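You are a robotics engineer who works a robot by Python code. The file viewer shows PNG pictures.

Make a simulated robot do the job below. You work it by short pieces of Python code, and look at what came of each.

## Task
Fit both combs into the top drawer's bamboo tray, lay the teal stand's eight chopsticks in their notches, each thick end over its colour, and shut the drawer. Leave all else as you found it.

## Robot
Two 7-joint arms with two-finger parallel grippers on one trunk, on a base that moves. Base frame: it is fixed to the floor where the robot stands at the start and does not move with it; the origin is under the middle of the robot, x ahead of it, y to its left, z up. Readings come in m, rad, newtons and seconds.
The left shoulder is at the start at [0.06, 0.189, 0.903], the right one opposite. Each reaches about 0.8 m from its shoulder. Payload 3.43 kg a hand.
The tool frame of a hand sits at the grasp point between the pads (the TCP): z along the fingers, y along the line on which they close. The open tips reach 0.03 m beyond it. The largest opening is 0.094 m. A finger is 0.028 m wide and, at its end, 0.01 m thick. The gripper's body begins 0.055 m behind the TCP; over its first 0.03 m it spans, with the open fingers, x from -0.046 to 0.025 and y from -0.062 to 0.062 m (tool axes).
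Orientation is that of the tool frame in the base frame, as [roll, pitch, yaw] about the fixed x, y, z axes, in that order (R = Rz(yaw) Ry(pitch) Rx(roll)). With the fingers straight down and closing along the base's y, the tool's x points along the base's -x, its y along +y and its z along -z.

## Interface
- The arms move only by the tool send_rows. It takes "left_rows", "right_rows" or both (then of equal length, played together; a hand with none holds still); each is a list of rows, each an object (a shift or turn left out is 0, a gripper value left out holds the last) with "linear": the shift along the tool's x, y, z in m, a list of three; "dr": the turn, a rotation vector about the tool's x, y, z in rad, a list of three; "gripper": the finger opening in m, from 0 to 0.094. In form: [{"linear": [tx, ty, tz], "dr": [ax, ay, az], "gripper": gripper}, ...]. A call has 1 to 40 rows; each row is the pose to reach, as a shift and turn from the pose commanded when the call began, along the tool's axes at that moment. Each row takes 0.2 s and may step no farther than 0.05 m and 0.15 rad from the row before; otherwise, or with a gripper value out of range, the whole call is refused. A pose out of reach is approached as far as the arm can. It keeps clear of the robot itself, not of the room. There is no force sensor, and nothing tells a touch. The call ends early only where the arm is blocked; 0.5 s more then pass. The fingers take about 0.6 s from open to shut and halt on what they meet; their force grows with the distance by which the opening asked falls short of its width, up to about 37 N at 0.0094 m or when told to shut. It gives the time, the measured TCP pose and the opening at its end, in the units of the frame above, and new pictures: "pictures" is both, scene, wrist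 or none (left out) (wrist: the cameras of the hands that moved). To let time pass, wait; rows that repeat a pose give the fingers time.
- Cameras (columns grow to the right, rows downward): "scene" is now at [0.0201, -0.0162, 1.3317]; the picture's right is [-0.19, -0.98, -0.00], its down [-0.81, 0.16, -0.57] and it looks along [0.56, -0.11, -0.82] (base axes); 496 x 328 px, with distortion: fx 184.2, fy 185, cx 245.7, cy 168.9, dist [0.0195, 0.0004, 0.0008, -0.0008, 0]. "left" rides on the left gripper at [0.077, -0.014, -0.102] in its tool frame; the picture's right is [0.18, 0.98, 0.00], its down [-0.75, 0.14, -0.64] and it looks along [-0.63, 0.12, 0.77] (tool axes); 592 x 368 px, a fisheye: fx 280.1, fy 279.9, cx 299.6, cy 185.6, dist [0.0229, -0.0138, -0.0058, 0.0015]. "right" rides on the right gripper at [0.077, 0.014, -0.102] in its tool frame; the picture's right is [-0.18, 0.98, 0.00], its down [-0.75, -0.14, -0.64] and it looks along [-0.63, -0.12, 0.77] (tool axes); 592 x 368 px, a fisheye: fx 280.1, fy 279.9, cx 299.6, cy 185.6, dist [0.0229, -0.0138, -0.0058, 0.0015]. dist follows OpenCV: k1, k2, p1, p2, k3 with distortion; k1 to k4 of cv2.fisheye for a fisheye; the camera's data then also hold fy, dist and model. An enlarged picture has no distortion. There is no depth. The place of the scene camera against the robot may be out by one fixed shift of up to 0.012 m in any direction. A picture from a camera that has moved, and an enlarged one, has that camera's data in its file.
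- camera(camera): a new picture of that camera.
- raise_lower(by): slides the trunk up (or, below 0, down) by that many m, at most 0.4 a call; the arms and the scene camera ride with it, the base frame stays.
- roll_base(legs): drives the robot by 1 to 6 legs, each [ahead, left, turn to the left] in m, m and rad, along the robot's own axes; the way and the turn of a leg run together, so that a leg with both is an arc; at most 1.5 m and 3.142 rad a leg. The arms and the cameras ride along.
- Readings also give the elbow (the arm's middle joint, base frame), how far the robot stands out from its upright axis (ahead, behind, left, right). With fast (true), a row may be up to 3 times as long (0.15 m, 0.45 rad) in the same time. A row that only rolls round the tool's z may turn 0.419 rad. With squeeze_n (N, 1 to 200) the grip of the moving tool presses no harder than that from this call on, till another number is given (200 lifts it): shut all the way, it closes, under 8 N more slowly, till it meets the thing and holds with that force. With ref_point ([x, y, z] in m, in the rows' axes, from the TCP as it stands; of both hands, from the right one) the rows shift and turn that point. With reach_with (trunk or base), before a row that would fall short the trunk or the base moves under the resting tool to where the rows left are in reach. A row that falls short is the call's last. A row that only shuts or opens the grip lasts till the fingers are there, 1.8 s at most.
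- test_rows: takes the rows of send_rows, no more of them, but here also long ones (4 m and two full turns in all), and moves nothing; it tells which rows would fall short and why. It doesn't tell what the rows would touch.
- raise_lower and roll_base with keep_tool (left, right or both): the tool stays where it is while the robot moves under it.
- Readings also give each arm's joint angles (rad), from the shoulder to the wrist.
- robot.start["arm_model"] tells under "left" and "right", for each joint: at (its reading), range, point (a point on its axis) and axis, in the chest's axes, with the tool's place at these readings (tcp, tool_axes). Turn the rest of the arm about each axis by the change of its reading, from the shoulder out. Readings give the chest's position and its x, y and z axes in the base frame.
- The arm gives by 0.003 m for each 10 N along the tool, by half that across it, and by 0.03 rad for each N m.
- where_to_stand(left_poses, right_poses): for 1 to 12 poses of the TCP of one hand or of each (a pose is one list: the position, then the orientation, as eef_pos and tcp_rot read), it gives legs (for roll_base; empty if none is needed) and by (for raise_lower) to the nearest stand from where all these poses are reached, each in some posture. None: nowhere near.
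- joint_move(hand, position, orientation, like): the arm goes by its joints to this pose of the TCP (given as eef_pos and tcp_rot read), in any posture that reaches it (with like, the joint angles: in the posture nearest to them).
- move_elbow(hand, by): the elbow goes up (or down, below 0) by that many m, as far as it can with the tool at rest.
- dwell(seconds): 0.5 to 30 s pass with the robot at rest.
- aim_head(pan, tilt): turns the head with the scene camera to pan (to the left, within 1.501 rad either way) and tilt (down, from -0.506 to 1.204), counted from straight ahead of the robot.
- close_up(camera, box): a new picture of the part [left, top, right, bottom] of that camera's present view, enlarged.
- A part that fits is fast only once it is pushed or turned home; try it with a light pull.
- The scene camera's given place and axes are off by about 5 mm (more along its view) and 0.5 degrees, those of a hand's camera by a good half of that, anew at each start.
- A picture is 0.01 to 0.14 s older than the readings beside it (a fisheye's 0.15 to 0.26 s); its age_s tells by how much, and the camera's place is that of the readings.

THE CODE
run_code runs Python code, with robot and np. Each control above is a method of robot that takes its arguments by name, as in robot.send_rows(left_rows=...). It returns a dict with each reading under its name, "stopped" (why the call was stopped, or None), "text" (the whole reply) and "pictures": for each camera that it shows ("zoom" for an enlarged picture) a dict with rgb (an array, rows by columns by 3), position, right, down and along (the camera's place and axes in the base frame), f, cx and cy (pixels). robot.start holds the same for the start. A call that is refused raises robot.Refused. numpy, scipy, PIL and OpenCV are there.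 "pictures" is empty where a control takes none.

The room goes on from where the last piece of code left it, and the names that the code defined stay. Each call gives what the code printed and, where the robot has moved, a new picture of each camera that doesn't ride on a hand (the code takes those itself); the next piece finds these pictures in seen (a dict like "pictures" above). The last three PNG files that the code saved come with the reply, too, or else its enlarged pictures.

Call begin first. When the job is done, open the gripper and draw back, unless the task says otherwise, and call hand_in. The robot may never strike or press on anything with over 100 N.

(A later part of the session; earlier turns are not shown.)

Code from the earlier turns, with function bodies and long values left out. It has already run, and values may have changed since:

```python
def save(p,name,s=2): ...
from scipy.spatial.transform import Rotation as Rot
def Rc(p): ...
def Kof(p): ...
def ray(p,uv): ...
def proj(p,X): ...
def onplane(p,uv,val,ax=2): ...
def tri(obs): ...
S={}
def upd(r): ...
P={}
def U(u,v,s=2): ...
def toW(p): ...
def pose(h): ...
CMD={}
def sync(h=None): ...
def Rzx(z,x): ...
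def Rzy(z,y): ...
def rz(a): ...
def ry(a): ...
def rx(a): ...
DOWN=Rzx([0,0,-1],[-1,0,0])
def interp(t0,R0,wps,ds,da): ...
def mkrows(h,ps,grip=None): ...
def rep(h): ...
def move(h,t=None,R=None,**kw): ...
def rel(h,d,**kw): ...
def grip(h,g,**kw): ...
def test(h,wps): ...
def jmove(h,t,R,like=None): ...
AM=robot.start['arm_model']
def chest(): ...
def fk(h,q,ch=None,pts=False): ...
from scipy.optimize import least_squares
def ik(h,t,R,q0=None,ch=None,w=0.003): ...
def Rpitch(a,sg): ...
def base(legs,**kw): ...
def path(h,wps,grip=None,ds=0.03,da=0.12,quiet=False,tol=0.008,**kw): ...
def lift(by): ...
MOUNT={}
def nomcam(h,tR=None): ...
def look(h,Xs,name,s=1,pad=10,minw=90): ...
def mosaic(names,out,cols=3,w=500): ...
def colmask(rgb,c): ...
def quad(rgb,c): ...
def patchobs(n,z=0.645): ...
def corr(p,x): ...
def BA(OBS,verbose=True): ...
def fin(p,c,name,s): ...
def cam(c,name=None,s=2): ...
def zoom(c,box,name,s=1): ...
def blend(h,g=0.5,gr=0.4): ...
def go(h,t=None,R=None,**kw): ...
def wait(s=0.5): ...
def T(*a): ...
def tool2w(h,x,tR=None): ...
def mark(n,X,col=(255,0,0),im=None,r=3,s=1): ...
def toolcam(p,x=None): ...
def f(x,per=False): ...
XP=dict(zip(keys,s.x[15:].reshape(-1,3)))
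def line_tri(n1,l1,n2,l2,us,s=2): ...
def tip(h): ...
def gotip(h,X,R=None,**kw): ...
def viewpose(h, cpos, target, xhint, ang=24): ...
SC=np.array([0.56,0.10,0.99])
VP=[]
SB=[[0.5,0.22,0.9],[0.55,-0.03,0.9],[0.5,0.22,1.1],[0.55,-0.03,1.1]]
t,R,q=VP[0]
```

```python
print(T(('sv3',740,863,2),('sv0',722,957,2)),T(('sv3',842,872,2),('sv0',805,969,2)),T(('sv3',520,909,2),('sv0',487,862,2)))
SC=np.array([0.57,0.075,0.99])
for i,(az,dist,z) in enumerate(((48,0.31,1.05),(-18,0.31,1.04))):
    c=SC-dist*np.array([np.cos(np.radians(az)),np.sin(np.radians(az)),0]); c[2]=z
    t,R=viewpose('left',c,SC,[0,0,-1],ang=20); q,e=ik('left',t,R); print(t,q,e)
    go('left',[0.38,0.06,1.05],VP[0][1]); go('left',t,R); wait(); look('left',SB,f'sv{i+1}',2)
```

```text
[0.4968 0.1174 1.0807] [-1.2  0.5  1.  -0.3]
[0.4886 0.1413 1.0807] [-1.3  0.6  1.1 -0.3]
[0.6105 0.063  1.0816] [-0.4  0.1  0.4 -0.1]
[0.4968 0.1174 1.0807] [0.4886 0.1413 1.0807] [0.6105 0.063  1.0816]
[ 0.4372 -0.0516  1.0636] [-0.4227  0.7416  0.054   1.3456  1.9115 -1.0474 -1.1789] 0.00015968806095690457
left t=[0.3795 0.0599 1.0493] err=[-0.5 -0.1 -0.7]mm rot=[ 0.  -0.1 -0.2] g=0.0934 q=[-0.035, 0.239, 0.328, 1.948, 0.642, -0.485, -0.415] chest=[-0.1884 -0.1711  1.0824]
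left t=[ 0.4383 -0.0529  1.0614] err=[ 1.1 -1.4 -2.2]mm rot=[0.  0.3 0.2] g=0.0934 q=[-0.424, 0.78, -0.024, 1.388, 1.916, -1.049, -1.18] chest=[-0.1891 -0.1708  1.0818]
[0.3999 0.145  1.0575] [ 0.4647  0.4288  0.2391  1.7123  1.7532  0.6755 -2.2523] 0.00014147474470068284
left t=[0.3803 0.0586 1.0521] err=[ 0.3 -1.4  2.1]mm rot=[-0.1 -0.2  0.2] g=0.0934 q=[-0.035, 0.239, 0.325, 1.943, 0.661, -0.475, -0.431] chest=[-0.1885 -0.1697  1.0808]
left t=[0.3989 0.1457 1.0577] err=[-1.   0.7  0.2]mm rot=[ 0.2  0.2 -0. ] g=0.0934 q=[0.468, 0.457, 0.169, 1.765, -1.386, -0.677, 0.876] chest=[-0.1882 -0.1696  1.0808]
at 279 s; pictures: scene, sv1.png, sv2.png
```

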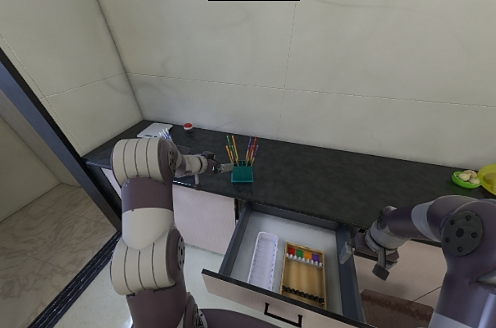

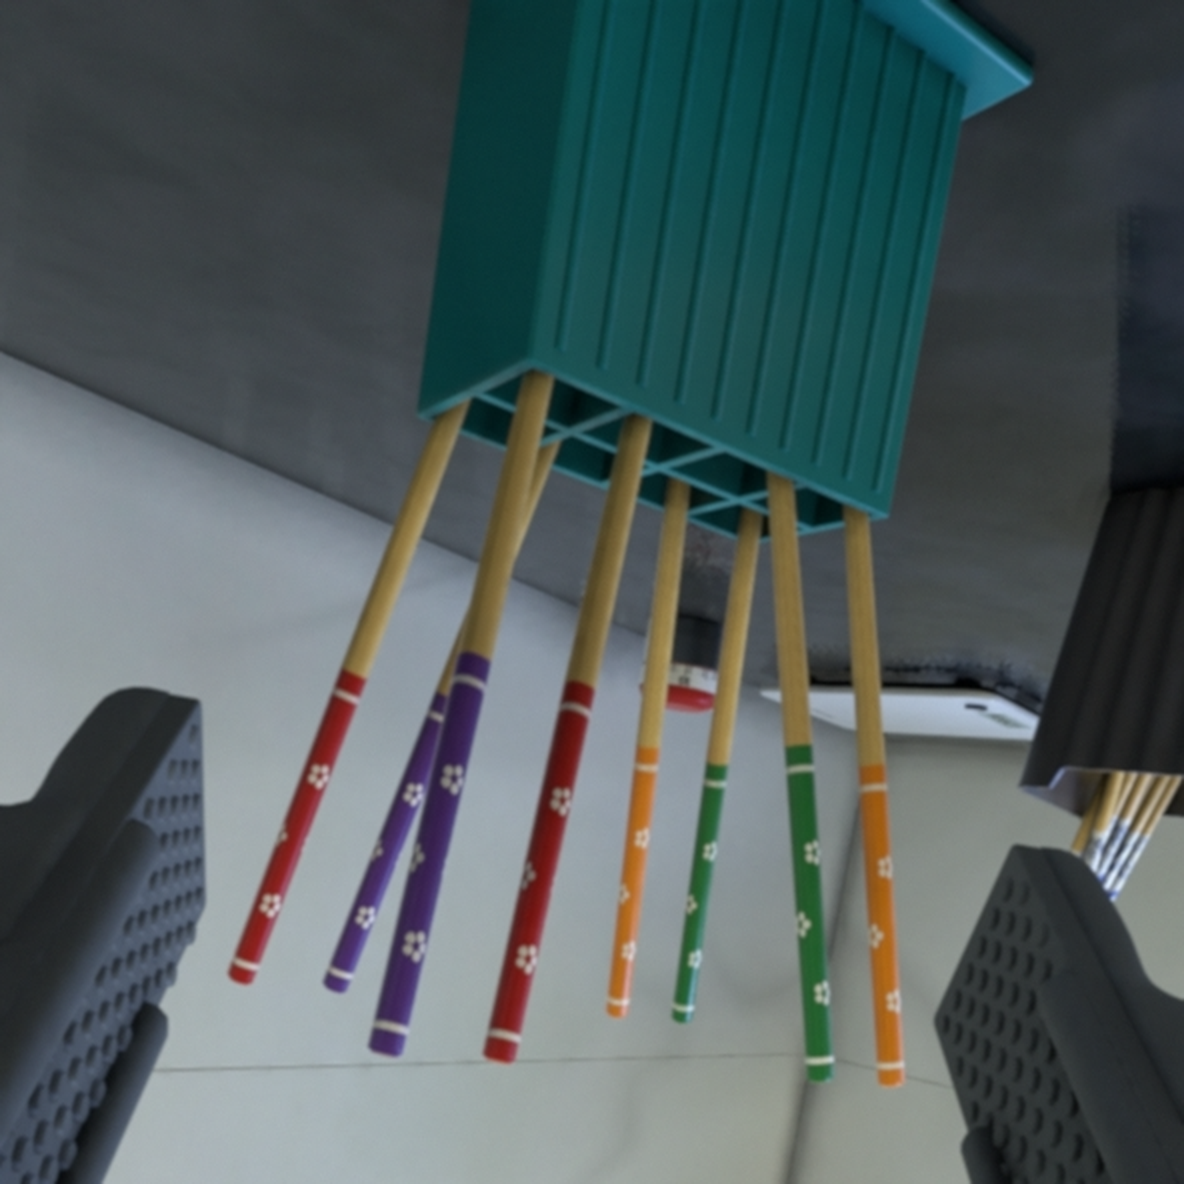

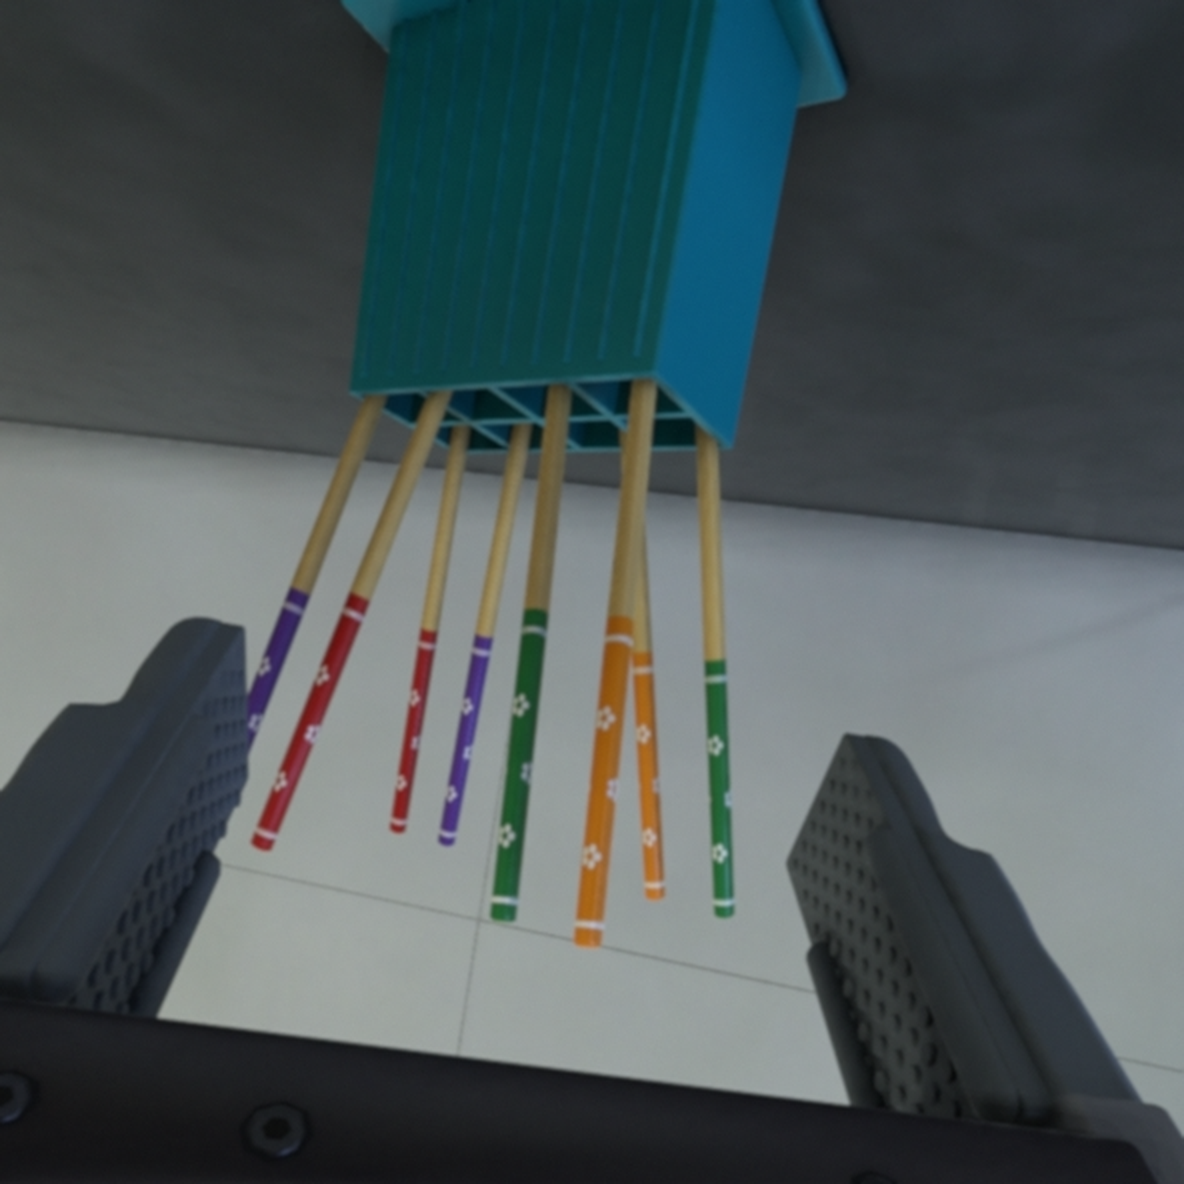

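```python
D={'FO':{'sv1':[(890,1067),(874,788),(857,515)],'sv2':[(589,927),(619,638),(643,388)],'sv3':[(842,872),(822,638),(809,470)],'sv0':[(805,969),(800,733),(795,518)]},
'FG':{'sv1':[(820,1061),(800,768),(782,482)],'sv2':[(504,902),(534,630),(558,392)],'sv3':[(740,863),(733,633),(728,467)],'sv0':[(722,957),(718,718),(712,503)]},
'FR':{'sv1':[(503,1036),(576,709),(638,422)],'sv2':[(265,835),(353,614),(438,398)],'sv3':[None,(515,622),(597,462)],'sv0':[(418,912),(502,682),(574,475)]},
'FP':{'sv1':[(390,1027),(469,680),(538,380)],'sv2':[None,(293,607),(373,402)],'sv3':[None,None,(519,461)],'sv0':[None,None,(487,458)]},
'BG':{'sv1':[(683,1008),(715,784),(750,518)],'sv2':[(724,903),(715,679),(707,445)],'sv3':[(849,940),None,None],'sv0':[(769,904),(772,734),(776,540)]},
'BO':{'sv1':[(618,1002),(646,767),(679,488)],'sv2':[(655,885),(643,670),None],'sv3':[(775,932),(758,728),None]},
'BP':{'sv1':[(339,975),(436,716),None],'sv2':[(448,835),(481,652),(521,430)],'sv3':[(520,909),(579,716),(636,514)],'sv0':[(487,862),(537,697),(591,502)]},
'BR':{'sv1':[(244,967),(347,697),(452,415)],'sv2':[(398,822),(427,646),(460,433)],'sv3':[(453,902),(511,711),None],'sv0':[None,(468,682),(517,490)]}}
def linedist(p,A,B,uv):
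    a,b=proj(p,[A,B]); d=(b-a)/np.linalg.norm(b-a); e=np.array(uv)-a; return d[0]*e[1]-d[1]*e[0]
CH={}
for k,ob in D.items():
    def f(x):
        A,B=x[:3],x[3:]; o=[]
        for n,(a,b,c) in ob.items():
            if a: o+=list(proj(P[n],A)-U(*a))
            if b: o+=list(proj(P[n],B)-U(*b))
            if c: o.append(linedist(P[n],A,B,U(*c)))
        return o
    s=least_squares(f,[0.55,0.08,1.08,0.55,0.08,1.02],x_scale=0.01); A,B=s.x[:3],s.x[3:]; d=(A-B)/np.linalg.norm(A-B)
    CH[k]=dict(A=A,B=B,d=d); print(k,A,B,d,round(np.linalg.norm(A-B),4),'tilt',np.degrees(np.arccos(d[2])).round(1),'rms',np.std(s.fun).round(2),'at .85',A-d*(A[2]-0.852)/d[2])
print('rim'); T(('sv1',888,517,2),('sv2',658,375,2),('sv0',818,510,2)); T(('sv1',532,360,2),('sv2',351,392,2),('sv0',466,443,2))
print('base'); T(('sv3',886,160,2),('sv0',927,112,2),('sv1',1032,83,2))
```

```text
FO [0.4878 0.1407 1.0813] [0.5034 0.1331 1.0132] [-0.2223  0.1084  0.9689] 0.0703 tilt 14.3 rms 1.14 at .85 [0.5404 0.115  0.852 ]
FG [0.4961 0.1171 1.0812] [0.5116 0.1095 1.0131] [-0.2217  0.1079  0.9691] 0.0703 tilt 14.3 rms 1.1 at .85 [0.5485 0.0916 0.852 ]
FR [0.5255 0.0335 1.0812] [0.5331 0.0495 1.0131] [-0.1081 -0.2277  0.9677] 0.0703 tilt 14.6 rms 1.14 at .85 [0.5511 0.0874 0.852 ]
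FP [0.5328 0.0088 1.0804] [0.5409 0.0251 1.0133] [-0.1166 -0.2347  0.965 ] 0.0695 tilt 15.2 rms 0.7 at .85 [0.5604 0.0644 0.852 ]
BG [0.5709 0.1701 1.0817] [0.5638 0.1543 1.0143] [0.1026 0.2277 0.9683] 0.0696 tilt 14.5 rms 0.64 at .85 [0.5466 0.1161 0.852 ]
BO [0.5791 0.1469 1.0818] [0.5718 0.131  1.0142] [0.1045 0.2265 0.9684] 0.0698 tilt 14.4 rms 0.72 at .85 [0.5543 0.0931 0.852 ]
BP [0.6092 0.063  1.082 ] [0.5937 0.0706 1.0142] [ 0.2221 -0.108   0.969 ] 0.07 tilt 14.3 rms 0.97 at .85 [0.5565 0.0886 0.852 ]
BR [0.617  0.0397 1.0822] [0.6012 0.0471 1.0142] [ 0.2255 -0.1057  0.9685] 0.0702 tilt 14.4 rms 0.77 at .85 [0.5634 0.0648 0.852 ]
rim
[0.5119 0.1298 0.9497] [-0.1 -0.2  0.2 -1.3 -0.3  1.1]
[0.5448 0.0339 0.9498] [ 0.2 -0.3  0.2 -0.4 -0.3  0.6]
base
[0.4985 0.1349 0.8524] [-1.3  1.   1.6  0.9  0.7 -1.9]
at 279 s; pictures: none, as the robot has not moved
```

```python
NS=np.array([np.cos(np.radians(18.9)),np.sin(np.radians(18.9)),0]); LS=np.array([-NS[1],NS[0],0])
SG=0.085; ZC=0.0245
def plan_pick(k,phi=None):
    c=CH[k]; d=c['d']; top=c['A']+0.004*d
    mid=top-0.19*d
    ax=np.cross(d,[0,0,1.]); ax/=np.linalg.norm(ax)
    dup=Rot.from_rotvec(ax*np.radians(1.3)).apply(d)
    R=Rzx(NS-d*(NS@d),-d); y=R[:,1]
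    d2=d+y*((dup-d)@y); d2/=np.linalg.norm(d2)
    G=mid+(0.19-SG)*d2
    R=Rzx(NS-d2*(NS@d2),-d2)
    phi=(0 if k[0]=='F' else 5) if phi is None else phi
    R=R@ry(phi)
    return dict(G=G,R=R,t=G-ZC*R[:,2],dt=R.T@d2,d2=d2,dup=dup,mid=mid)
ET=np.array([np.cos(np.radians(0.95)),np.sin(np.radians(0.95)),0]); LT=np.array([-ET[1],ET[0],0])
TC=np.array([0.2263,-0.2965,0.0])
def notch(i): return TC+LT*(3.5-i)*0.019
def plan_place(i,c,dt,zc,roll=0,du=0,dv=0):
    # c: grip point on the axis (tool), SG from the thick end; dt: axis toward thick end (tool)
    e=ET+np.array([0,0,0.008]); e/=np.linalg.norm(e)
    G=notch(i)+ET*(0.12-SG+du)+LT*dv; G[2]=zc
    Fw=Rzx(e,[0,0,-1]); Ft=Rzx(dt,[0,0,1]); R=Rot.from_rotvec(e*np.radians(roll)).as_matrix()@Fw@Ft.T
    return G-R@c,R
for k in CH:
    g=plan_pick(k); q,e=ik('left',g['t'],g['R'],[0.1,0.5,0.4,1.7,0,-1.0,0]); q2,e2=ik('left',g['t']+0.12*g['d2'],g['R'],q)
    print(k,g['G'],g['R'][:,2],g['dt'],q.round(2),round(e,4),q2.round(2),round(e2,4),'cam',g['t']+g['R']@MOUNT['left'][0])
for i in(0,7):
    t,R=plan_place(i,np.array([0,0,ZC]),np.array([-1,0,0.]),0.6665); print(i,t,R[:,2],ik('left',t,R,[-0.6,1.3,0.2,0.9,0,0.7,0.6]))
c=np.array([0.226,-0.62,0.88]); tO,RO=viewpose('right',c,[0.226,-0.3,0.68],[0,-1,-1],ang=15); print(tO,RO[:,2],ik('right',tO,RO,[0.4,0.5,0.3,1.7,0,0.7,-2]))
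```

```text
FO [0.5063 0.1303 1.0031] [0.9223 0.3456 0.1729] [-1.  0.  0.] [ 0.07  0.85  0.43  1.43  0.29 -1.34  0.04] 0.0 [ 0.1   0.52  0.39  1.66  0.27 -1.19  0.02] 0.0 cam [0.4108 0.0663 0.9087]
FG [0.5146 0.1067 1.003 ] [0.9224 0.3454 0.1725] [-1.  0. -0.] [ 0.02  0.88  0.42  1.4   0.35 -1.32  0.01] 0.0 [ 0.04  0.54  0.38  1.64  0.33 -1.19 -0.02] 0.0 cam [0.419  0.0428 0.9086]
FR [0.5337 0.0535 1.0031] [0.9408 0.2911 0.1735] [-1.  0. -0.] [-0.08  0.93  0.37  1.35  0.38 -1.29 -0.35] 0.0 [-0.14  0.64  0.31  1.53  0.47 -1.15 -0.46] 0.0 cam [0.4279 0.02   0.9041]
FP [0.5417 0.0294 1.0025] [0.9399 0.288  0.1836] [-1.  0. -0.] [-0.13  0.97  0.34  1.31  0.43 -1.28 -0.39] 0.0001 [-0.19  0.68  0.29  1.49  0.52 -1.15 -0.5 ] 0.0 cam [ 0.4367 -0.0032  0.9024]
BG [0.5632 0.15   1.0036] [ 0.9285  0.2724 -0.2524] [-0.9962 -0.     -0.0872] [ 0.14  0.83  0.23  1.32  0.26 -0.57 -0.01] 0.0001 [ 0.18  0.75  0.08  1.25  0.37 -0.27 -0.15] 0.0001 cam [0.4356 0.0843 0.9645]
BO [0.5712 0.1269 1.0036] [ 0.9281  0.2725 -0.2538] [-0.9962  0.     -0.0872] [ 0.09  0.86  0.21  1.3   0.36 -0.57 -0.08] 0.0001 [ 0.14  0.78  0.04  1.25  0.55 -0.28 -0.32] 0.0001 cam [0.4435 0.0612 0.9647]
BP [0.5907 0.0733 1.0038] [ 0.8999  0.3523 -0.2569] [-0.9962 -0.     -0.0872] [-0.06  0.98  0.09  1.22  0.8  -0.59 -0.76] 0.0002 [-0.07  0.98 -0.11  1.07  1.39 -0.44 -1.42] 0.0002 cam [0.4585 0.0205 0.9607]
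BR [0.5982 0.0498 1.004 ] [ 0.8988  0.3524 -0.2608] [-0.9962  0.     -0.0872] [-0.1   1.02  0.06  1.17  0.91 -0.59 -0.85] 0.0002 [-0.11  1.04 -0.14  0.99  1.52 -0.47 -1.55] 0.0002 cam [ 0.4659 -0.0032  0.9615]
0 [ 0.26   -0.2294  0.691 ] [ 0.008   0.0001 -1.    ] (array([-0.5732,  1.1501,  0.3657,  1.1454, -0.0118,  0.4735,  0.5982]), np.float64(3.542083081880559e-05))
7 [ 0.2622 -0.3624  0.691 ] [ 0.008   0.0001 -1.    ] (array([-0.7773,  1.5546,  0.0576,  0.6529, -0.0087,  0.8707,  0.7973]), np.float64(7.896914404771139e-05))
[ 0.24   -0.4941  0.8579] [ 0.      0.6819 -0.7314] (array([ 0.6247,  1.0492, -0.2103,  1.8729,  0.7213,  0.9399, -2.7557]), np.float64(0.03981106326706911))
at 279 s; pictures: none, as the robot has not moved
```

```python
go('left',[0.33,0.08,1.05],VP[0][1])
base([[0.06,0,0]])
for i in(0,7):
    t,R=plan_place(i,np.array([0,0,ZC]),np.array([-1,0,0.]),0.6665); print(i,ik('left',t,R,[-0.6,1.3,0.2,0.9,0,0.7,0.6]),ik('left',t+[0,0,0.15],R,[-0.6,1.3,0.2,0.9,0,0.7,0.6]))
for cz in(0.86,0.9):
  for cu in (0.226,0.15):
    for ang in(25,35):
        c=np.array([cu,-0.60,cz]); tO,RO=viewpose('right',c,[0.226,-0.3,0.68],[0,-1,-1],ang=ang); q,e=ik('right',tO,RO,[0.4,0.5,0.3,1.7,0,0.7,-2]); print(cz,cu,ang,tO,RO[:,2],q.round(2),round(e,4))
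```

```text
left t=[0.327  0.0815 1.0487] err=[-3.   1.5 -1.3]mm rot=[-0.2 -0.  -0.2] g=0.0934 q=[0.037, 0.033, 0.478, 2.063, 0.457, -0.511, -0.274] chest=[-0.1886 -0.17    1.0807]
base [-0.1297 -0.1697  0.    ] 0.0010000000000000009 None
0 (array([-0.649 ,  1.0216,  0.4731,  1.3327, -0.0161,  0.3085,  0.6786]), np.float64(5.5312426934326286e-05)) (array([-0.649 ,  0.6435,  0.3717,  1.6061, -0.01  ,  0.5145,  0.6719]), np.float64(6.334370331051221e-05))
7 (array([-0.8577,  1.3201,  0.238 ,  0.9261, -0.0098,  0.6526,  0.8798]), np.float64(2.2737583863036948e-05)) (array([-0.8577,  0.9345,  0.2219,  1.1815, -0.0083,  0.799 ,  0.8778]), np.float64(3.480014738580228e-05))
0.86 0.226 25 [ 0.24   -0.4791  0.8186] [ 0.      0.5597 -0.8287] [ 0.65  0.7   0.49  1.59  0.63  0.85 -2.76] 0.0001
0.86 0.226 35 [ 0.24   -0.4881  0.7982] [ 0.      0.4073 -0.9133] [ 0.6   0.66  0.56  1.61  0.58  0.66 -2.7 ] 0.0001
0.86 0.15 25 [ 0.1888 -0.4835  0.822 ] [ 0.2143  0.5382 -0.8151] [ 0.83  0.21  1.18  1.41  0.79  0.82 -2.98] 0.0002
0.86 0.15 35 [ 0.1905 -0.4927  0.8018] [ 0.2036  0.3862 -0.8997] [ 0.77  0.2   1.18  1.47  0.83  0.6  -2.98] 0.0002
0.9 0.226 25 [ 0.24   -0.4834  0.8476] [ 0.      0.4809 -0.8768] [ 0.63  0.59  0.47  1.67  0.57  0.81 -2.68] 0.0001
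0.9 0.226 35 [ 0.24   -0.4943  0.8282] [ 0.      0.3214 -0.947 ] [ 0.58  0.56  0.52  1.7   0.49  0.61 -2.58] 0.0001
0.9 0.15 25 [ 0.1879 -0.4874  0.851 ] [ 0.1941  0.4642 -0.8642] [ 0.8   0.26  0.85  1.72  0.8   0.7  -2.98] 0.0001
0.9 0.15 35 [ 0.1891 -0.4984  0.8317] [ 0.1813  0.3053 -0.9348] [ 0.74  0.19  0.96  1.69  0.79  0.51 -2.92] 0.0002
at 282 s; pictures: scene
```

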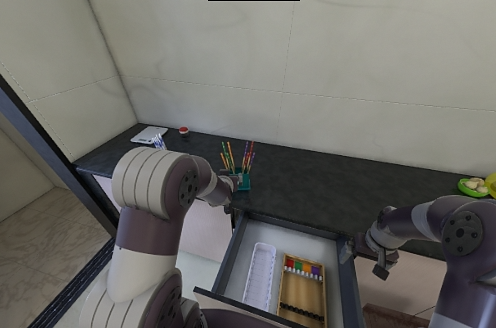

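```python
tO,RO=viewpose('right',np.array([0.226,-0.61,0.885]),[0.226,-0.3,0.68],[0,-1,-1],ang=22); q,e=ik('right',tO,RO,[0.6,0.6,0.5,1.6,0.6,0.8,-2.7]); print(tO,q,e)
go('right',[0.24,-0.5,0.92],rz(90)@DOWN); go('right',tO,RO); wait()
TB=[[0.09,-0.21,0.66],[0.09,-0.38,0.66],[0.36,-0.21,0.66],[0.36,-0.38,0.66]]
look('right',TB,'o0',0)
o=patchobs('o0')
for k,uv in o.items(): print(k,(onplane(P['o0'],uv,XP[k][2])-XP[k])[:2]*1000)
mark('o0',[XP[k] for k in XP]+[notch(i)+ET*du+[0,0,0.655] for i in range(8) for du in(-0.0693,0.0705)],s=2).save('m.png')
def prepick(k):
    g=plan_pick(k,0); z=g['R'][:,2]
    go('left',g['t']-0.075*z,g['R'],grip=0.017)
    go('left',g['t']-0.03*z,g['R'],ds=0.02); go('left',g['t']-0.025*z,g['R'],quiet=True); wait()
    c=CH[k]; look('left',[c['A'],c['B']-0.07*c['d'],c['B']+0.03*LS,c['B']-0.03*LS],'pp',0)
    im=mark('pp',[c['B']-s*c['d'] for s in(-0.07,0,0.02,0.04,0.06)],s=2,r=4)
    mark('pp',[g['G']+s*g['d2'] for s in(-0.014,0,0.014)],(0,255,0),im,s=2,r=2).save('pp.png')
    return g
g=prepick('FO')
```

```text
[ 0.24   -0.4888  0.8446] [ 0.674   0.6403  0.4919  1.5844  0.5909  0.9211 -2.7239] 7.7002078783055e-06
right t=[ 0.2405 -0.5018  0.9203] err=[ 0.5 -1.8  0.3]mm rot=[0.1 0.1 0. ] g=0.0939 q=[0.433, 0.279, 0.386, 1.927, 0.003, 0.552, -2.004] chest=[-0.1295 -0.1702  1.0816]
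right t=[ 0.2396 -0.4868  0.8452] err=[-0.4  1.9  0.6]mm rot=[ 0.1 -0.3 -0.1] g=0.0939 q=[0.675, 0.654, 0.447, 1.634, 0.602, 0.906, -2.744] chest=[-0.1288 -0.1703  1.0824]
left t=[0.4138 0.0956 0.9837] err=[-0.8 -0.3 -2.2]mm rot=[ 0.1  0.1 -0.2] g=0.0531 q=[0.019, 0.487, 0.904, 1.667, 0.332, -1.665, 0.136] chest=[-0.1283 -0.1706  1.0824]
left t=[0.4553 0.112  0.9944] err=[-0.7  0.6  0.7]mm rot=[ 0.1 -0.1  0.1] g=0.018 q=[0.065, 0.546, 0.824, 1.559, 0.288, -1.543, 0.103] chest=[-0.1283 -0.1705  1.0824]
at 293 s; pictures: scene, m.png, pp.png
```

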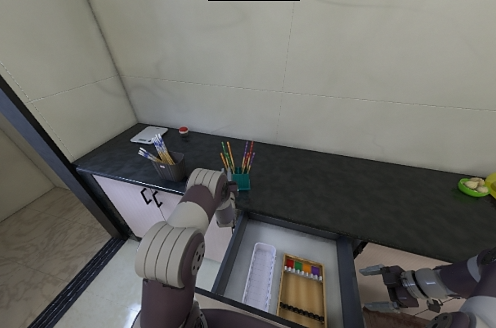

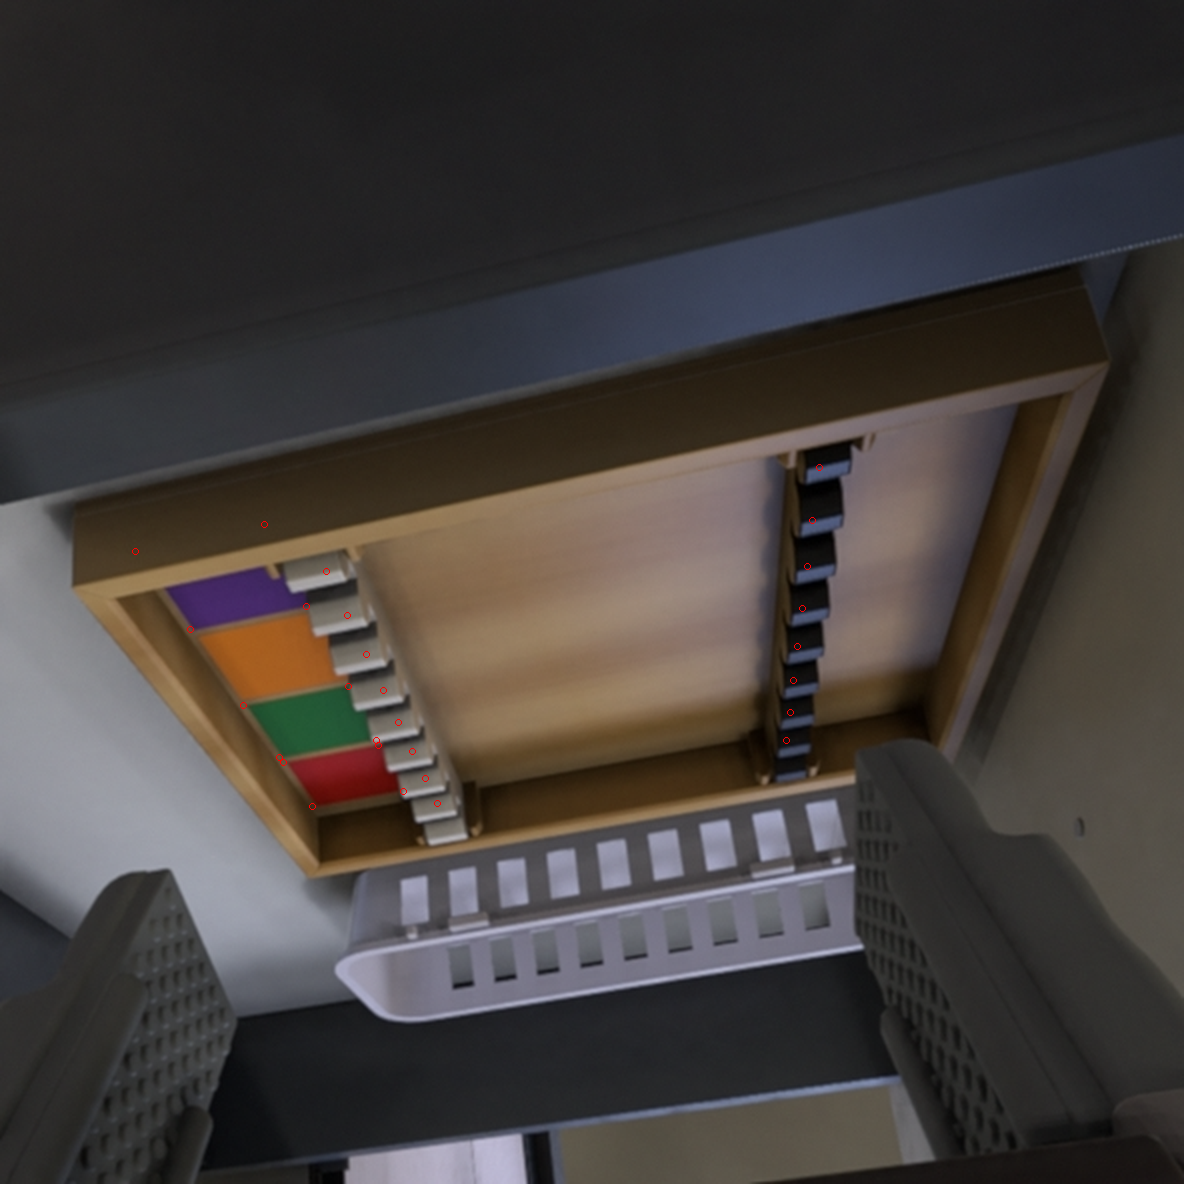

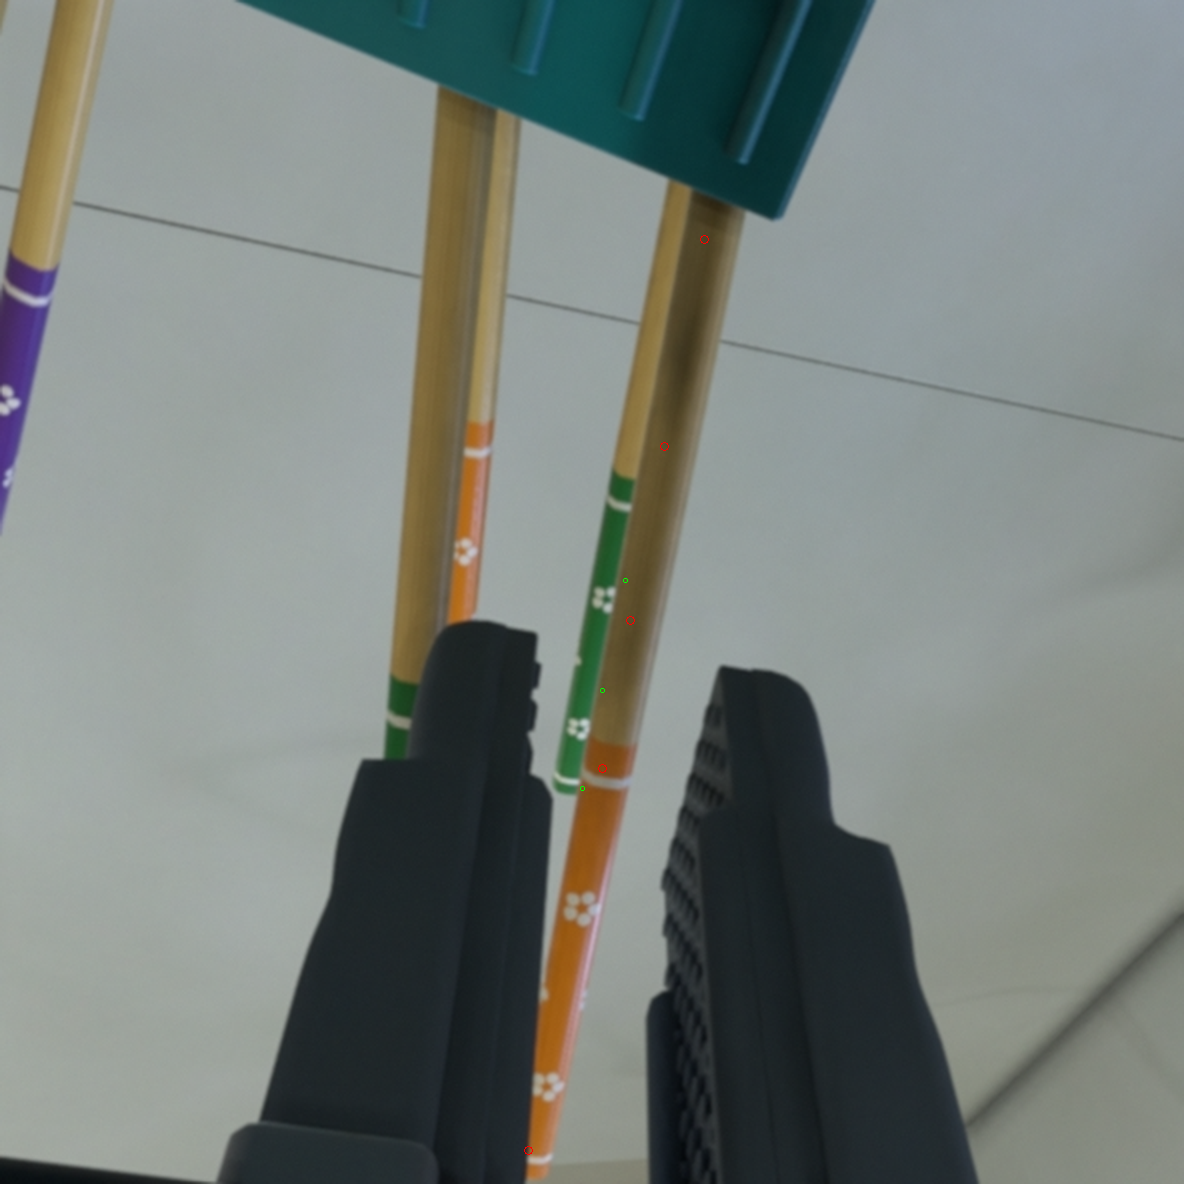

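```python
def pick(g):
    go('left',g['t'],g['R'],ds=0.008)
    grip('left',0.0,squeeze_n=15); wait()
    zoom('left',[220,0,380,230],'pg',0)
    move('left',g['t']+0.015*g['d2'],g['R'],ds=0.005,quiet=True)
    go('left',g['t']+0.125*g['d2'],g['R'],ds=0.015); wait()
    cam('left','pe',0)
    zoom('left',[220,0,380,230],'pf',0)
pick(g)
look('scene',[[0.5,0.25,0.85],[0.6,-0.05,1.2],[0.45,0.25,1.2]],'ps',0)
mosaic(['pg','pf','pe','ps'],'m.png',2,700)
```

```text
left t=[0.4842 0.1213 0.9984] err=[ 0.5 -0.6 -0.5]mm rot=[ 0.1 -0.1  0. ] g=0.0174 q=[0.087, 0.593, 0.768, 1.478, 0.269, -1.459, 0.084] chest=[-0.1282 -0.171   1.0812]
left grip 0.0053 None
left t=[0.455  0.1332 1.1213] err=[-1.6 -0.3  1. ]mm rot=[-0.1  0.3  0.1] g=0.0053 q=[0.127, 0.206, 0.698, 1.738, 0.239, -1.255, 0.049] chest=[-0.1288 -0.1711  1.0812]
at 300 s; pictures: scene, m.png
```

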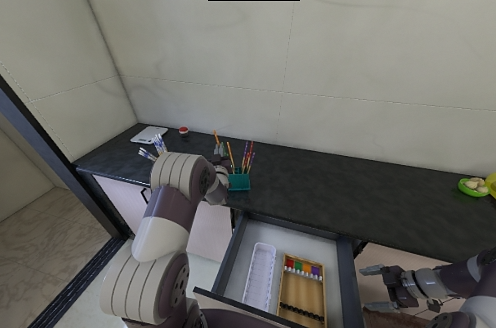

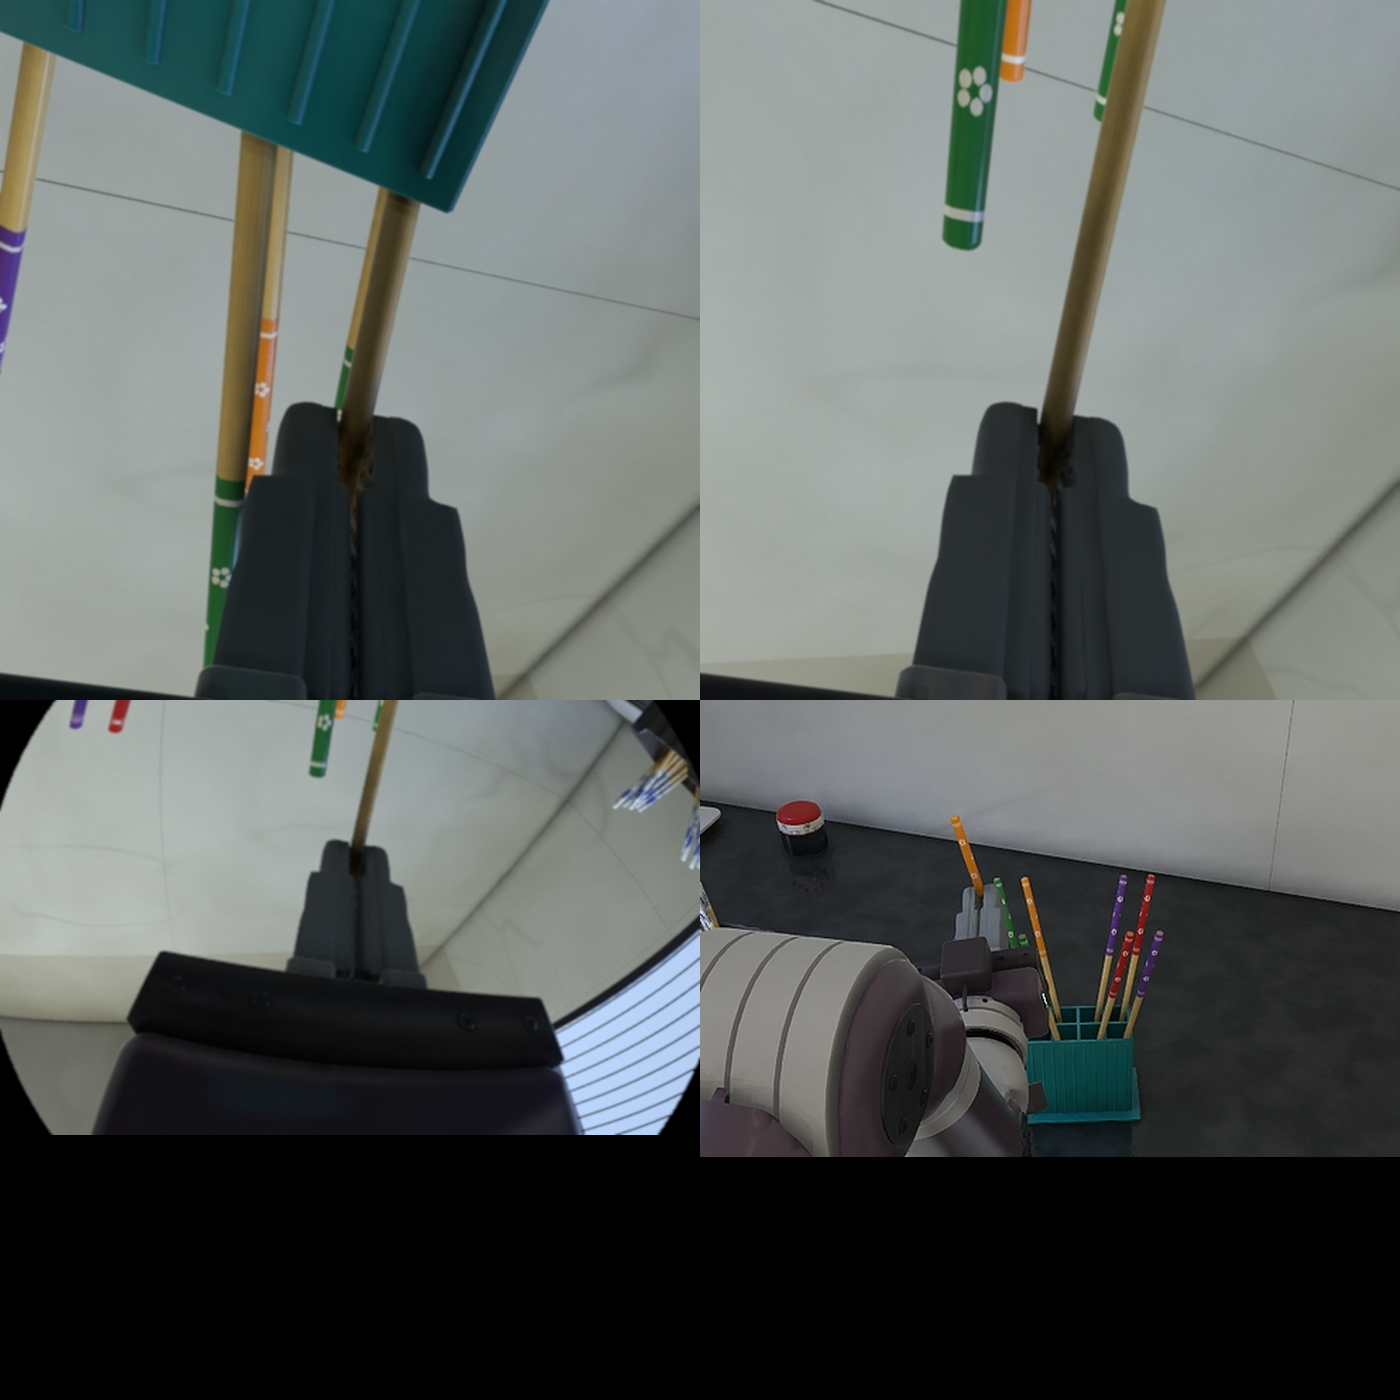

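```python
def sim(h,q0,q1,pts):
    out=[]
    for s in np.linspace(0,1,9):
        t,R=fk(h,np.array(q0)+s*(np.array(q1)-np.array(q0))); out.append((t+np.array(pts)@R.T).ravel())
    return np.array(out)
ENDS=[[-SG,0,ZC],[0.24-SG,0,ZC]]
tB=np.array([0.25,-0.15,0.93]); qB,e=ik('left',tB,DOWN,[-0.4,0.4,0.35,1.8,0,0.55,0.4]); print(qB,e)
def retreat(g):
    z=g['R'][:,2].copy(); z[2]=0; z/=np.linalg.norm(z)
    t1=CMD['left'][0]-0.07*z+[0,0,0.01]
    path('left',[(t1,None),([0.33,0.03,1.1],Rzx([1,0.05,-0.35],[0,0,-1]))],ds=0.025,da=0.1); blend('left')
retreat(g)
print(sim('left',S['left_joint angles'],qB,ENDS))
```

```text
[-0.4866  0.3281  0.3368  1.8583 -0.0002  0.6176  0.4845] 9.088077874006526e-06
left t=[0.3323 0.0307 1.0994] err=[ 2.3  0.7 -0.6]mm rot=[-0.3  0.  -0.1] g=0.0053 q=[0.01, -0.258, 0.593, 2.297, 0.045, -0.726, -0.017] chest=[-0.1279 -0.1714  1.0949]
[[ 0.382   0.0318  1.1726  0.303   0.0269  0.946 ]
 [ 0.3997  0.0061  1.1359  0.2866 -0.0072  0.9247]
 [ 0.41   -0.021   1.0988  0.2647 -0.0382  0.9086]
 [ 0.4128 -0.0482  1.0622  0.2388 -0.0657  0.8978]
 [ 0.4085 -0.0744  1.0271  0.2103 -0.0893  0.8925]
 [ 0.3977 -0.0985  0.9944  0.1807 -0.1091  0.8924]
 [ 0.3812 -0.1195  0.965   0.1511 -0.1255  0.8972]
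 [ 0.3602 -0.1369  0.9398  0.1226 -0.139   0.9063]
 [ 0.3359 -0.1503  0.9193  0.0959 -0.1503  0.9192]]
at 302 s; pictures: scene
```

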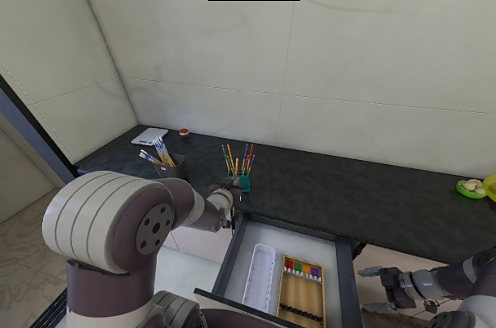

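```python
tB=np.array([0.265,-0.15,0.93]); qB,e=ik('left',tB,DOWN,qB)
C0=np.array([0,0,ZC]); DT0=np.array([-1.,0,0])
def hover(i,c=C0,dt=DT0,roll=0,dv=0):
    jmove('left',tB,DOWN,qB)
    t,R=plan_place(i,c,dt,0.6665,roll,dv=dv)
    go('left',t+[0.005,0,0.15],R,quiet=True); go('left',t+[0,0,0.03],R,ds=0.025,quiet=True); go('left',t+[0,0,0.016],R,ds=0.01); wait(); 
    return views(i,c,dt)
def stick(c,dt,ss):
    return tool2w('left',[c+dt*(SG-s) for s in ss])
def views(i,c=C0,dt=DT0):
    X=stick(c,dt,[0,0.004,0.074,0.12,0.16,0.2,0.24])
    N=[notch(i)+ET*du+[0,0,0.655] for du in(-0.0693,0.0705)]
    look('right',np.r_[X,N],'vr',0,pad=14); im=mark('vr',X,s=2); mark('vr',N,(0,255,0),im,s=2).save('vr.png')
    zoom('left',[210,0,410,200],'vl',0); im=mark('vl',X,s=2); mark('vl',N,(0,255,0),im,s=2).save('vl.png')
hover(4)
```

```text
Traceback (most recent call last):
  File "code55", line 16, in <module>
    hover(4)
    ~~~~~^^^
  File "code55", line 5, in hover
    jmove('left',tB,DOWN,qB)
    ~~~~~^^^^^^^^^^^^^^^^^^^
  File "code7", line 76, in jmove
    r=upd(robot.joint_move(hand=h,position=(RW@np.array(t,float)).tolist(),orientation=Rot.from_matrix(RW@R).as_euler('xyz').tolist(),**kw))
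          ~~~~~~~~~~~~~~~~^^^^^^^^^^^^^^^^^^^^^^^^^^^^^^^^^^^^^^^^^^^^^^^^^^^^^^^^^^^^^^^^^^^^^^^^^^^^^^^^^^^^^^^^^^^^^^^^^^^^^^^^^^^^^^^^^
Refused: it found no way there; nothing moved
at 302 s; pictures: scene
```

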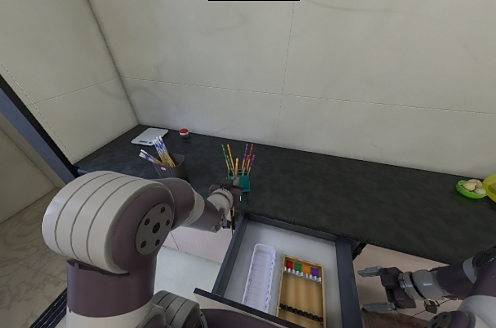

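```python
def inplane(h,t,pitch):
    # tool z in the arm's plane, 'pitch' degrees below level, tool x down/back
    c,Rch=chest(); sh=c+Rch@np.array(AM[h]['point'][0]); d=np.array(t)-sh; az=np.degrees(np.arctan2(d[1],d[0]))
    return rz(az)@ry(pitch-90)@DOWN
def swing_down():
    wps=[]
    for s in np.linspace(0,1,7):
        t=np.array([0.335,0.02,1.09])*(1-s)+np.array([0.27,-0.12,0.94])*s
        wps.append((t,inplane('left',t,20+70*s)))
    path('left',wps,ds=0.03,da=0.12); blend('left')
def hover(i,c=C0,dt=DT0,roll=0,dv=0):
    t,R=plan_place(i,c,dt,0.6665,roll,dv=dv)
    go('left',t+[0.005,0,0.17],R,quiet=True); go('left',t+[0,0,0.03],R,ds=0.025,quiet=True); go('left',t+[0,0,0.016],R,ds=0.01); wait(); 
    return views(i,c,dt)
swing_down(); hover(4)
```

```text
left t=[ 0.2711 -0.1188  0.9397] err=[ 1.1  1.2 -0.3]mm rot=[-0.2 -0.  -0. ] g=0.0053 q=[-0.384, 0.337, 0.351, 1.833, 0.005, 0.618, -0.009] chest=[-0.1275 -0.1718  1.0949]
left t=[ 0.2617 -0.3052  0.7074] err=[0.4 0.3 0.4]mm rot=[-0.2  0.2  0.3] g=0.0053 q=[-0.777, 1.148, 0.347, 1.166, -0.009, 0.475, 0.805] chest=[-0.1277 -0.1726  1.0951]
at 311 s; pictures: scene, vr.png, vl.png
```

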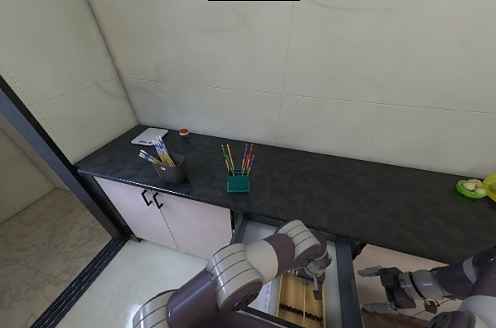

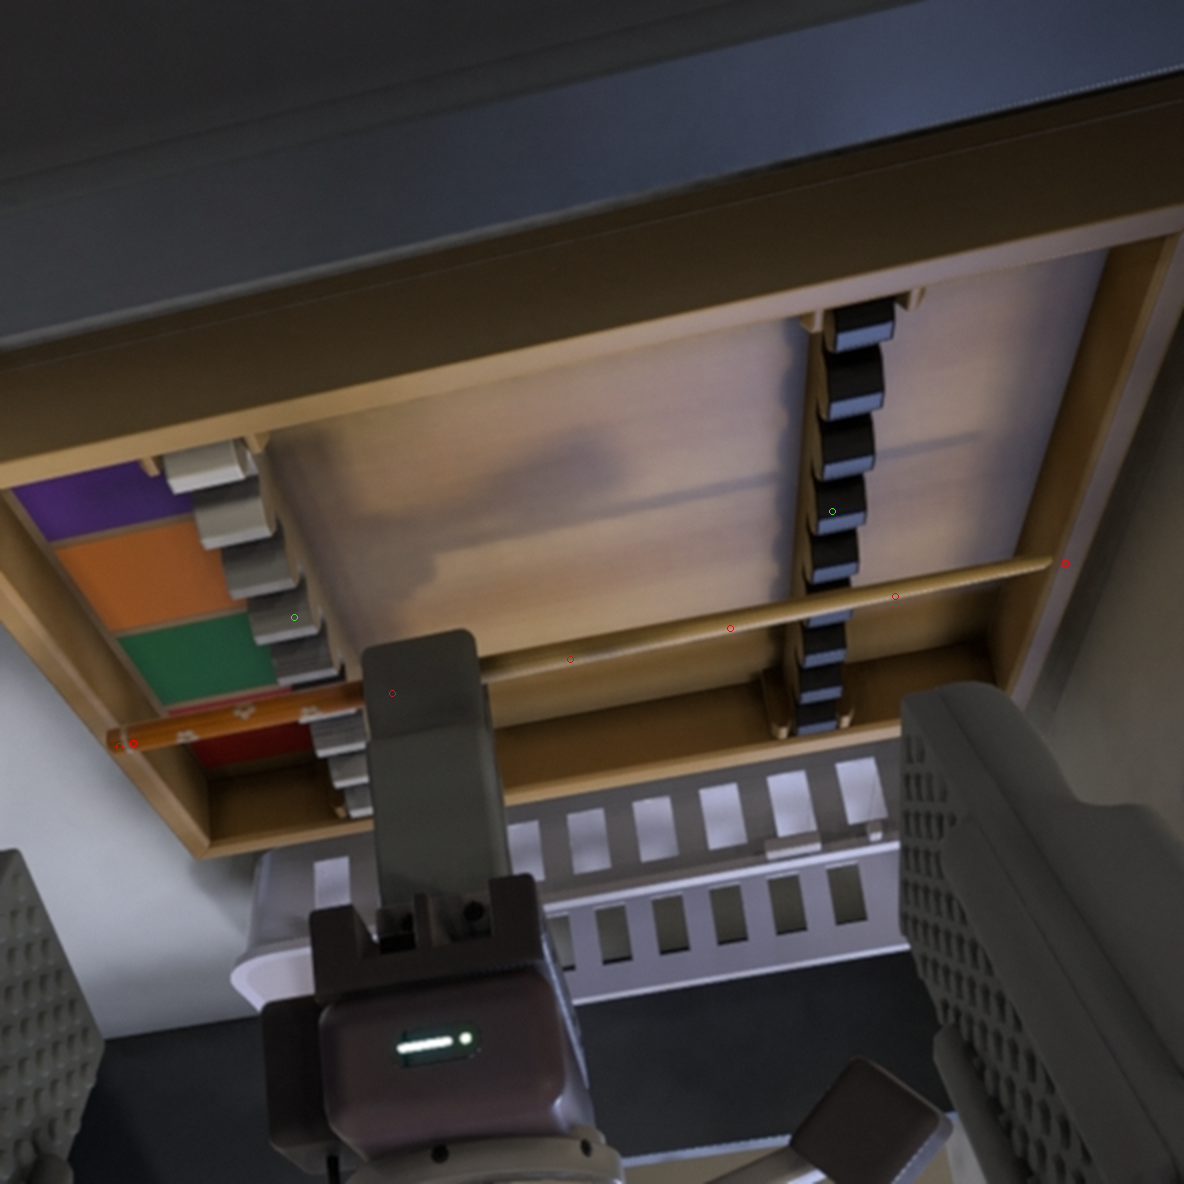

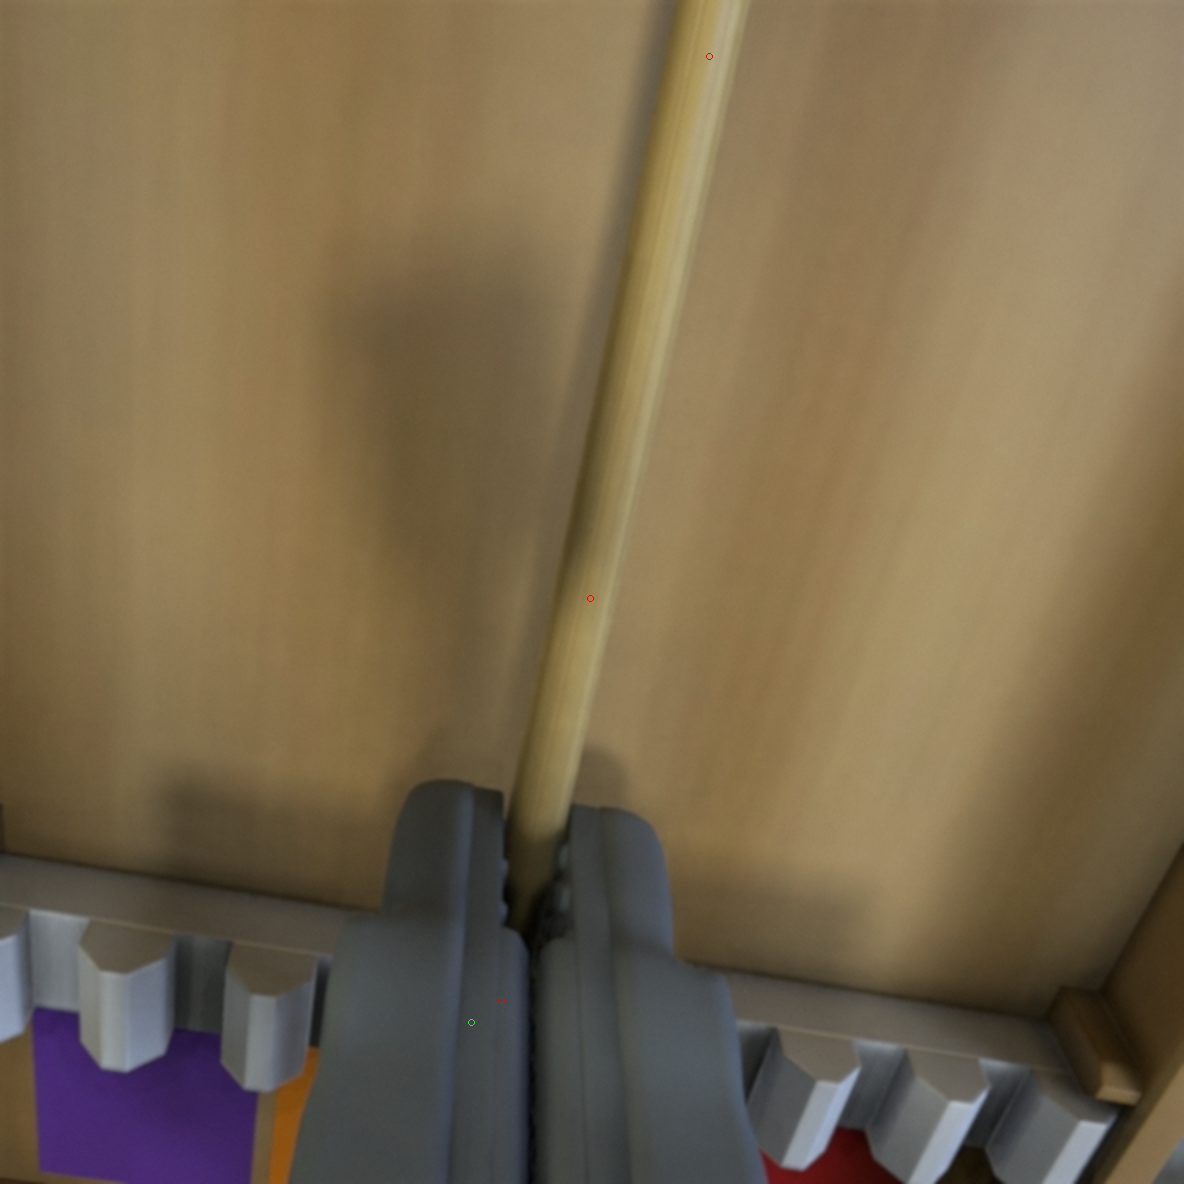

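```python
v=pose('left')[0][1]
print('ends',onplane(P['vr'],[U(108,741),U(1052,563)],v,1).ravel())
print('inner end walls',onplane(P['vr'],[U(211,843),U(1176,235)],0.666).ravel())
X=onplane(P['vl'],[U(121,1072),U(261,1091),U(793,1170),U(911,1184)],0.668); print(X,(X-TC)@LT/0.019)
print('shaft y',onplane(P['vl'],[U(714,3),U(543,790)],0.6825),(onplane(P['vl'],[U(714,3),U(543,790)],0.6825)-notch(4))@LT)
```

```text
ends [ 0.3492 -0.3052  0.6822  0.1085 -0.3052  0.6792]
inner end walls [ 0.3513 -0.2139  0.666   0.1017 -0.3837  0.666 ]
[[ 0.3053 -0.3503  0.668 ]
 [ 0.3047 -0.3318  0.668 ]
 [ 0.3034 -0.257   0.668 ]
 [ 0.3024 -0.2397  0.668 ]] [-2.8996 -1.9261  2.0092  2.9229]
shaft y [[ 0.1838 -0.3074  0.6825]
 [ 0.2466 -0.306   0.6825]] [-0.0007 -0.0004]
at 311 s; pictures: none, as the robot has not moved
```

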